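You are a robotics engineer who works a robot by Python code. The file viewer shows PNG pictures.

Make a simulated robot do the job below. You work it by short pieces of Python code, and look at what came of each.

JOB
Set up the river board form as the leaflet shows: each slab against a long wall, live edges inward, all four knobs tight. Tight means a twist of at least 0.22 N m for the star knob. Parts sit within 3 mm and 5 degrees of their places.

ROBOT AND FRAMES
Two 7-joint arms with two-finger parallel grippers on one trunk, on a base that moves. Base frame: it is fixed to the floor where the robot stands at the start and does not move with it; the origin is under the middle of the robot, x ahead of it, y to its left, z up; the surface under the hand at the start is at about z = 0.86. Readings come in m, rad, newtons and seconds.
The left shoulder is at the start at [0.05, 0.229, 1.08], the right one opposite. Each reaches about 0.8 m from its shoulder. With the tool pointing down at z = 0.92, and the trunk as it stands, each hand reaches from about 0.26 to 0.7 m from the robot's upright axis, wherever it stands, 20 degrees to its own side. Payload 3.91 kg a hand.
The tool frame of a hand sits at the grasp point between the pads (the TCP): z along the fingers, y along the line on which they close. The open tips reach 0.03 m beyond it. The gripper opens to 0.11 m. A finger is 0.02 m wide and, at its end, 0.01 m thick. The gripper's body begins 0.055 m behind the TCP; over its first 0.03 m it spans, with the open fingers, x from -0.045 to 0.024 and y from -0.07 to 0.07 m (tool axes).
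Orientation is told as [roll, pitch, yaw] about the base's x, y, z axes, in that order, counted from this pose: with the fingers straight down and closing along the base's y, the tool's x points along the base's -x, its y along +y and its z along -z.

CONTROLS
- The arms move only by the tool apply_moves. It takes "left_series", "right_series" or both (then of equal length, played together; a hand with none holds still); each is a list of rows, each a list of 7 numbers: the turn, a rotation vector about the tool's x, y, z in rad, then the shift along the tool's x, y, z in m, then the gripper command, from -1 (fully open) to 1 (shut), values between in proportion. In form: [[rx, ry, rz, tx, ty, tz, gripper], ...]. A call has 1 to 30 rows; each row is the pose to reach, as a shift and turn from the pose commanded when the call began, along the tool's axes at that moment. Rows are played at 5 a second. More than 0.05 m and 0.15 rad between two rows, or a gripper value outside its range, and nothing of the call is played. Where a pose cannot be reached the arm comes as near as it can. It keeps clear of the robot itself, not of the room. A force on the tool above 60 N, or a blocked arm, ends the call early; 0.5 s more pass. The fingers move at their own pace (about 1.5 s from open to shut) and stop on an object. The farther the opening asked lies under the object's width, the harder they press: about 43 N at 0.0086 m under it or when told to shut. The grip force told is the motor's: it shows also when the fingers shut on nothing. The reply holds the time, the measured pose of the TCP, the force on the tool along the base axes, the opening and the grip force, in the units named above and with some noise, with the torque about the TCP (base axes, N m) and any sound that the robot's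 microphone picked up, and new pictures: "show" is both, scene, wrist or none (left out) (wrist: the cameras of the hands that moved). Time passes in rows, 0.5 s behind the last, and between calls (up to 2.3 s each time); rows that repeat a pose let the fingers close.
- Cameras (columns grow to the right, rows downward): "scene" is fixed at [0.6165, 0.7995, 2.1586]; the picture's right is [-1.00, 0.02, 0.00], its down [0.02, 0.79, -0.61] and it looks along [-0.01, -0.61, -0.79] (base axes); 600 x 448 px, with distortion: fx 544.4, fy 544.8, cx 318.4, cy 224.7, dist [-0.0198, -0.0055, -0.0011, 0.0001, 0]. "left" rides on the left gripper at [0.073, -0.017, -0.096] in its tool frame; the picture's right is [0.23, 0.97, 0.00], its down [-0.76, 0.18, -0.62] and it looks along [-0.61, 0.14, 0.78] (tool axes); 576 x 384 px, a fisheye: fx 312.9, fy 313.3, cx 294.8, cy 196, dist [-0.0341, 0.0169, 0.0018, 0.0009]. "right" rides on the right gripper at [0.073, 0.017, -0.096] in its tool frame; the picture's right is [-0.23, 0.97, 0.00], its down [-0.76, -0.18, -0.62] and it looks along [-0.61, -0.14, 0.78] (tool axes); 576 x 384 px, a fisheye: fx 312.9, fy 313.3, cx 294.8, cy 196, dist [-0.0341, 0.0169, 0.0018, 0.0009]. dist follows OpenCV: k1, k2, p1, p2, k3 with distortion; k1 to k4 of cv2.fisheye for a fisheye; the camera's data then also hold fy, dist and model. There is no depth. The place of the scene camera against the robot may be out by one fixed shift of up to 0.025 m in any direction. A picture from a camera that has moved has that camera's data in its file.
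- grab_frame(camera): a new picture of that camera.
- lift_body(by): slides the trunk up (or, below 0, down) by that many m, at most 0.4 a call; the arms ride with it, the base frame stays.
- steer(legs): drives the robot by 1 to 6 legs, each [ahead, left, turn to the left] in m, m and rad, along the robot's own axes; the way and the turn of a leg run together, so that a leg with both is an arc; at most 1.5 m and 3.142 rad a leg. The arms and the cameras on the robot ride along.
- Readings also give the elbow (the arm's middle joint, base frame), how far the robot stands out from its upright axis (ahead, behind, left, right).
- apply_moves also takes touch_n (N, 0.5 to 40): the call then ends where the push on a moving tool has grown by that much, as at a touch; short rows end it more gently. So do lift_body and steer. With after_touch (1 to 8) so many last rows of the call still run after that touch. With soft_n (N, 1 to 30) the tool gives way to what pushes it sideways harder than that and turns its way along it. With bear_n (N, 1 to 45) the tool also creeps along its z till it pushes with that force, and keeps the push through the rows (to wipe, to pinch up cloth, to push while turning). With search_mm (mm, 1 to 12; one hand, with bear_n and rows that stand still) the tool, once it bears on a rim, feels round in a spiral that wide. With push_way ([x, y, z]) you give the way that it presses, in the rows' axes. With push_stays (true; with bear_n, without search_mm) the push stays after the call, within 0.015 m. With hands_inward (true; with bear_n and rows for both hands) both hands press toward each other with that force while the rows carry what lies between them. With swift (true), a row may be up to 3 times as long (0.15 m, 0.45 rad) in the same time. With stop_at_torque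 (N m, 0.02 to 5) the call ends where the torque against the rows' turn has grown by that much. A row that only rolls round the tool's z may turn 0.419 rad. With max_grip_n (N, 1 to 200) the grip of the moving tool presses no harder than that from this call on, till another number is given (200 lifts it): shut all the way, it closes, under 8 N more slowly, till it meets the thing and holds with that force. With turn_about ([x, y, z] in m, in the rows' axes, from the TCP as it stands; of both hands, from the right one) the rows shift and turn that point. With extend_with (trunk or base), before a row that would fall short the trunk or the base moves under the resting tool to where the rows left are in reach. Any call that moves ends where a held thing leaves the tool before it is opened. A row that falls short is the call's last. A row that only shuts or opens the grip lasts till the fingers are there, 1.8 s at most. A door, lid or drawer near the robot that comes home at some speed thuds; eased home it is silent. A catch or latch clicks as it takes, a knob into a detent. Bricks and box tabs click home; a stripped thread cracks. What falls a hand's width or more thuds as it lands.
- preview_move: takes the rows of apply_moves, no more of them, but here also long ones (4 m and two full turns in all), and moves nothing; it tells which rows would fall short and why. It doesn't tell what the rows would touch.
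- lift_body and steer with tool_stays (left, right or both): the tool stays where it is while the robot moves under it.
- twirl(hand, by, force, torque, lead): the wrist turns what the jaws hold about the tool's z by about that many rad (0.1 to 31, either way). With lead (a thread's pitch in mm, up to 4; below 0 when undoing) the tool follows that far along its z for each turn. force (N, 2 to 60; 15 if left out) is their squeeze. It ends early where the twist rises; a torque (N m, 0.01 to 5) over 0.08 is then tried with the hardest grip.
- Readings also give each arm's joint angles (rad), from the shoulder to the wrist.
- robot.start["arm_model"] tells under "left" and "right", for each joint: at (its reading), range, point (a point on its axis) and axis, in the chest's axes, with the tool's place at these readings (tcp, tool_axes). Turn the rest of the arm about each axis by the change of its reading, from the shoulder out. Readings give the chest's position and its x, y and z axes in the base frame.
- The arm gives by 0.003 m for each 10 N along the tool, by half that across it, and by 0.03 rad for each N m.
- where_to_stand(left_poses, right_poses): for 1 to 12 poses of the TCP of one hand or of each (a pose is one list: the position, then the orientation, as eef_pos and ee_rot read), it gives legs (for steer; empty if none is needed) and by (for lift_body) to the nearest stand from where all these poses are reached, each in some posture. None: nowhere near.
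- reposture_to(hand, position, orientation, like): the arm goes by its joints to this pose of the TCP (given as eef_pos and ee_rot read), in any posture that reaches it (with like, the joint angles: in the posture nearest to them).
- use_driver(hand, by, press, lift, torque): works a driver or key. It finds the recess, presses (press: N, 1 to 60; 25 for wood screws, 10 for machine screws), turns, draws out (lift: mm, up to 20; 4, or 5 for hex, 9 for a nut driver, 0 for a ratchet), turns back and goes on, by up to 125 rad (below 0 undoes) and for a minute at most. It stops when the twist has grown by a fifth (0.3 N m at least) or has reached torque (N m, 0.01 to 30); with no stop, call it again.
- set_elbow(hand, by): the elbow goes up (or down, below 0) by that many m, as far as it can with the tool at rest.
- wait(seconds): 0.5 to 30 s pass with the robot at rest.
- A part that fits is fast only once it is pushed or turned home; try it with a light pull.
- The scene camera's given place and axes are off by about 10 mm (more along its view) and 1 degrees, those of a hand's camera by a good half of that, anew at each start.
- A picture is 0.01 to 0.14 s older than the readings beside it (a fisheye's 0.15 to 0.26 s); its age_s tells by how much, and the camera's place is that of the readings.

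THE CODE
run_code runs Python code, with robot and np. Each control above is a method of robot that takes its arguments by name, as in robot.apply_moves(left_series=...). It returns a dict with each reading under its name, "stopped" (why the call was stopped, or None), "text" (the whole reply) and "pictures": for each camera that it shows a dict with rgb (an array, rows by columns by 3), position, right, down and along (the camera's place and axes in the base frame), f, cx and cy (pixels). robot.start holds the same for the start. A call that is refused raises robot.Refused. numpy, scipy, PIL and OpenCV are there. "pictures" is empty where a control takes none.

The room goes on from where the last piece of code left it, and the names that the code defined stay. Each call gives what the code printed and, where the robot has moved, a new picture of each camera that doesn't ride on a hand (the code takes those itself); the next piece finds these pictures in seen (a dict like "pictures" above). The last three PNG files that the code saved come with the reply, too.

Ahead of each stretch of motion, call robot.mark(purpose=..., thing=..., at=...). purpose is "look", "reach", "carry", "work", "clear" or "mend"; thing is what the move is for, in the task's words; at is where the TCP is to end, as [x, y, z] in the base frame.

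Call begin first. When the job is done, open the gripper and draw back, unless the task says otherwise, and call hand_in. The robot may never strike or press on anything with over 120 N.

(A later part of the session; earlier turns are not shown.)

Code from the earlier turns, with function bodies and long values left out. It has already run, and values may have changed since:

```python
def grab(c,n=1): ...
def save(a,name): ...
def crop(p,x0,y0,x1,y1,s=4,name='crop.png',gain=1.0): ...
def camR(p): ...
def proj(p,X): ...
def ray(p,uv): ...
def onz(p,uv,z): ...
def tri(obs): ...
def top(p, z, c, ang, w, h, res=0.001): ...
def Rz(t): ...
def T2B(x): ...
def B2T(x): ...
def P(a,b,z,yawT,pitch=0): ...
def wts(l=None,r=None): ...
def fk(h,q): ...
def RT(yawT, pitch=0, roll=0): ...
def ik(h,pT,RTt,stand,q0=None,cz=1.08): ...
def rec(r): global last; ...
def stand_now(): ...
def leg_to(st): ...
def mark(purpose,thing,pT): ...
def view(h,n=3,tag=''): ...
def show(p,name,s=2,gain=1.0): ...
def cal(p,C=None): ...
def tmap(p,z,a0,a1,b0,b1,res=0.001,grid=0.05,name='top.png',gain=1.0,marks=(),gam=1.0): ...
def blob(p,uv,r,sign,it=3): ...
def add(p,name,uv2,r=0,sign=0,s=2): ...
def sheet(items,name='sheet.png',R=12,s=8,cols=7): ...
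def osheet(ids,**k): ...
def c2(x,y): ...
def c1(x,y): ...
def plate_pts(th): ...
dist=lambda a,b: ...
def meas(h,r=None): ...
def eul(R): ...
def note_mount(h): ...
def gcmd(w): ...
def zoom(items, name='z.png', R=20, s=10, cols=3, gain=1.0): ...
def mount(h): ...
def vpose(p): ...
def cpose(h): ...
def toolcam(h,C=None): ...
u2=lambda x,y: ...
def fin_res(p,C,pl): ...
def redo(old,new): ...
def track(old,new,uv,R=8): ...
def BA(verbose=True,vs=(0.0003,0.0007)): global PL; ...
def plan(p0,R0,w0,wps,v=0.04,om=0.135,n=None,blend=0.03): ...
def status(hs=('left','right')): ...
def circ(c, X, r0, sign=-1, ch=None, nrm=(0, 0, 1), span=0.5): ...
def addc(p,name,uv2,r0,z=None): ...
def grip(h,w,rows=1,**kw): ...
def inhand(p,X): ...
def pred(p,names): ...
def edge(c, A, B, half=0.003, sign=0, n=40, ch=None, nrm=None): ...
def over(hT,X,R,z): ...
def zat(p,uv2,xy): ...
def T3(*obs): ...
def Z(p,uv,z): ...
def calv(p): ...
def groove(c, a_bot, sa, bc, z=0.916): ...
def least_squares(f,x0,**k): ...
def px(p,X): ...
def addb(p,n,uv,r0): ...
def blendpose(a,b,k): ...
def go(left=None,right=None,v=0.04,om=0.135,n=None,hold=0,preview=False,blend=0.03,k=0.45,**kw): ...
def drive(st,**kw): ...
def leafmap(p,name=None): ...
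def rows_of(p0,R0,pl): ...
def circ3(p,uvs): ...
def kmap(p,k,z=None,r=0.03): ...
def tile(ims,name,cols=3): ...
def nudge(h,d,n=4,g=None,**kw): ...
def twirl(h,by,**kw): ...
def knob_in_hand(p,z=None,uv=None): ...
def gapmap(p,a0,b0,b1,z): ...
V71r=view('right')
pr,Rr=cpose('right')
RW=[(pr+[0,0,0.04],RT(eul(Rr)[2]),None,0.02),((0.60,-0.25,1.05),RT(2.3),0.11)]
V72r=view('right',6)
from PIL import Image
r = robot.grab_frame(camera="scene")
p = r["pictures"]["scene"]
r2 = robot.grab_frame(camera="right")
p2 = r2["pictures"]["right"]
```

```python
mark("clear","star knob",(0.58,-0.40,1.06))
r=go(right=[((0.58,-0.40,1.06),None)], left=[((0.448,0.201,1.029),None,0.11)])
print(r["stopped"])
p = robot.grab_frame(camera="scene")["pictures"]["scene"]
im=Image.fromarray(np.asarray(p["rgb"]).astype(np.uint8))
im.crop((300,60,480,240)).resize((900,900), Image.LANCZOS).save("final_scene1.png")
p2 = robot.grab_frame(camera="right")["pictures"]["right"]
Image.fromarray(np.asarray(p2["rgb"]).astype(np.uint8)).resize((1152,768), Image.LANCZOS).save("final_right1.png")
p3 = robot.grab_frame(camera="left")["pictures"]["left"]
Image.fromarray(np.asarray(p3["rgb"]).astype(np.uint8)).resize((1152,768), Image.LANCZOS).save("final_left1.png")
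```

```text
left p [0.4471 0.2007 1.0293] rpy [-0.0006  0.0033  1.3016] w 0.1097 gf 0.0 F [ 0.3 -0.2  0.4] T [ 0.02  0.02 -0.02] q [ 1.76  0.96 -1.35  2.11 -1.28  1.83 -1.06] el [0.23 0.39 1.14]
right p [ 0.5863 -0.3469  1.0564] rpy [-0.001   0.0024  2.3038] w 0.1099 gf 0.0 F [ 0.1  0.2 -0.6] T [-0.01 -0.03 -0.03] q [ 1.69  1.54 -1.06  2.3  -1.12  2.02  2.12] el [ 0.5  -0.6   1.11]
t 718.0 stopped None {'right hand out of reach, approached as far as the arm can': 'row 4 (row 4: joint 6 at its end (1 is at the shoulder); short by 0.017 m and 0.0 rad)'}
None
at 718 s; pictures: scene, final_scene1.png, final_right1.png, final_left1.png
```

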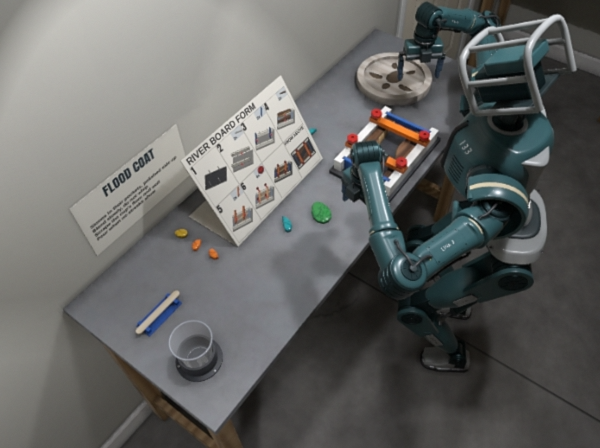

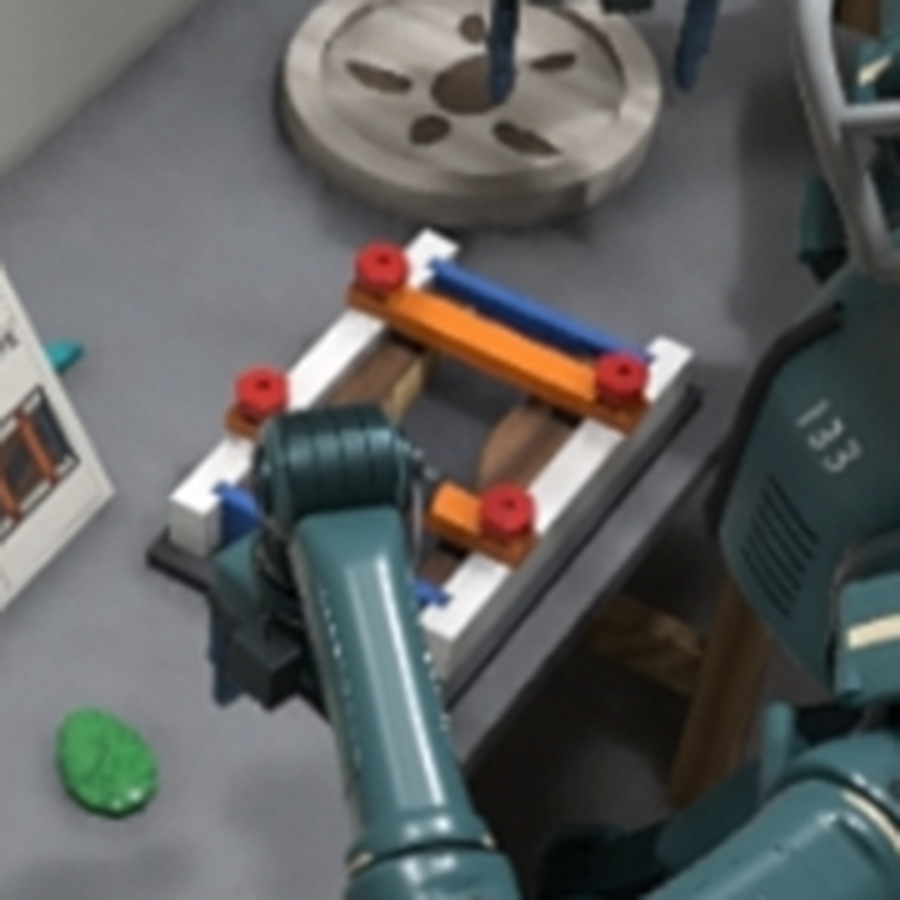

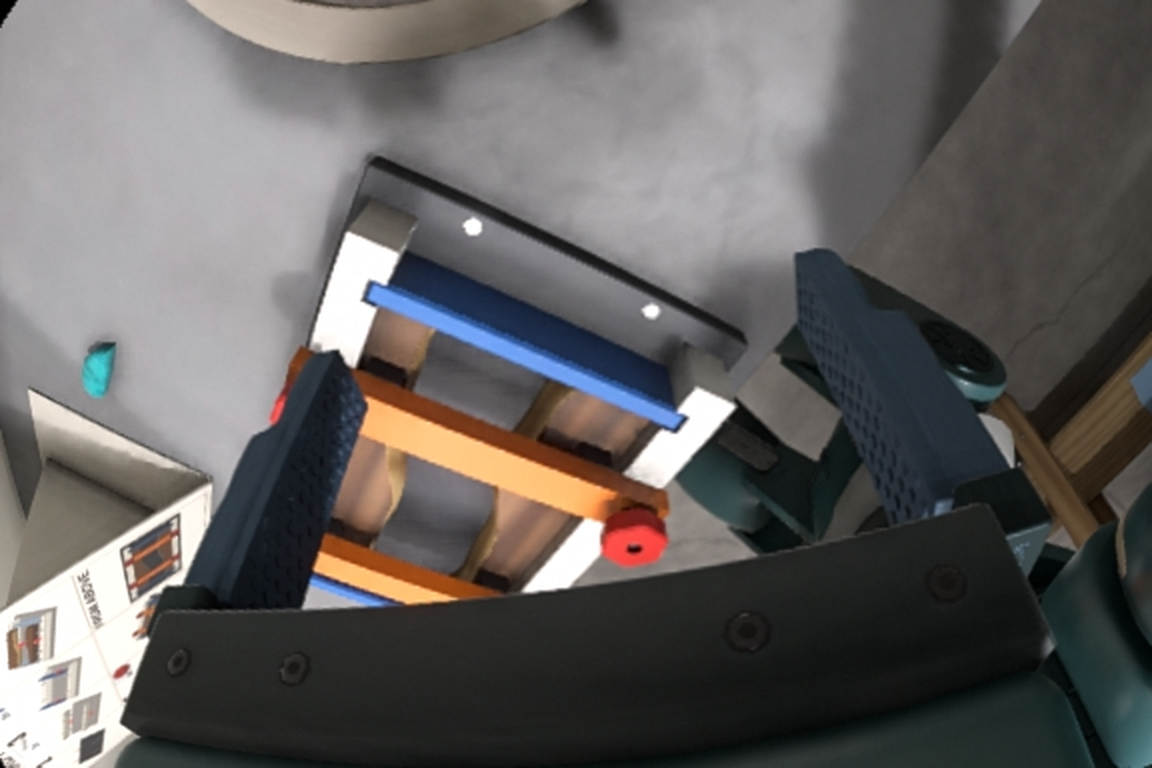

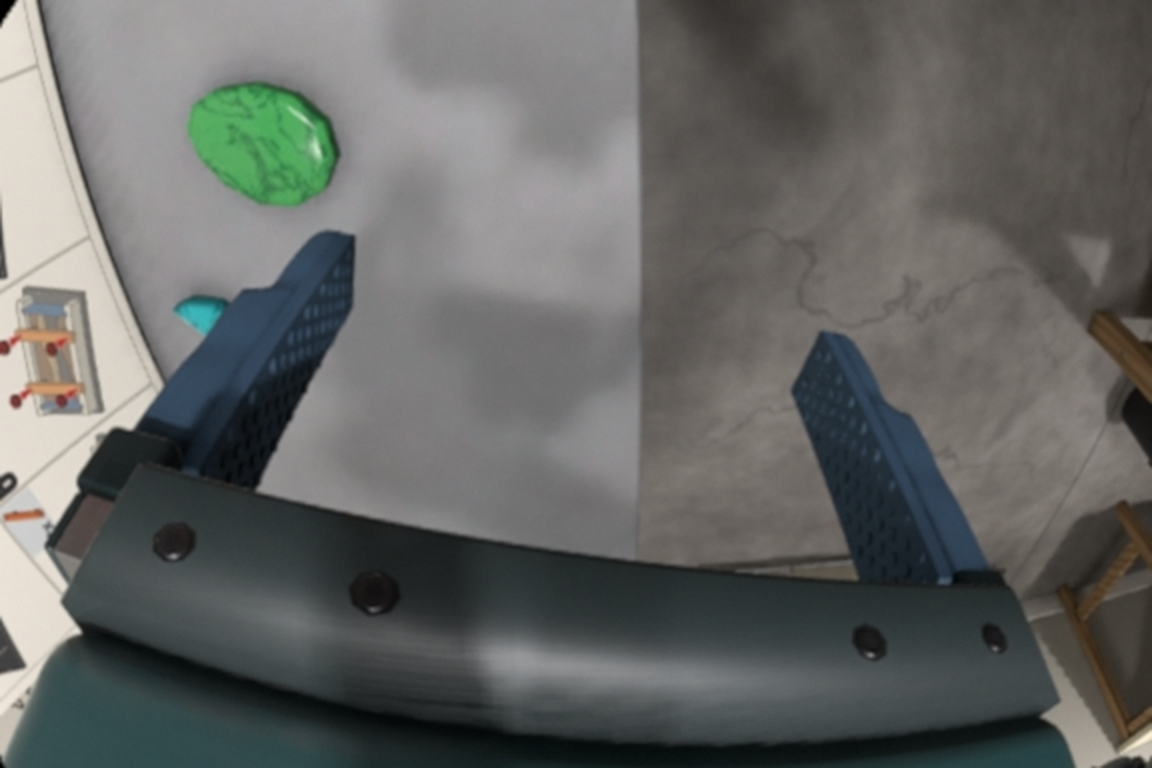

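Request:
hand_in()

```text
Handed in.
```

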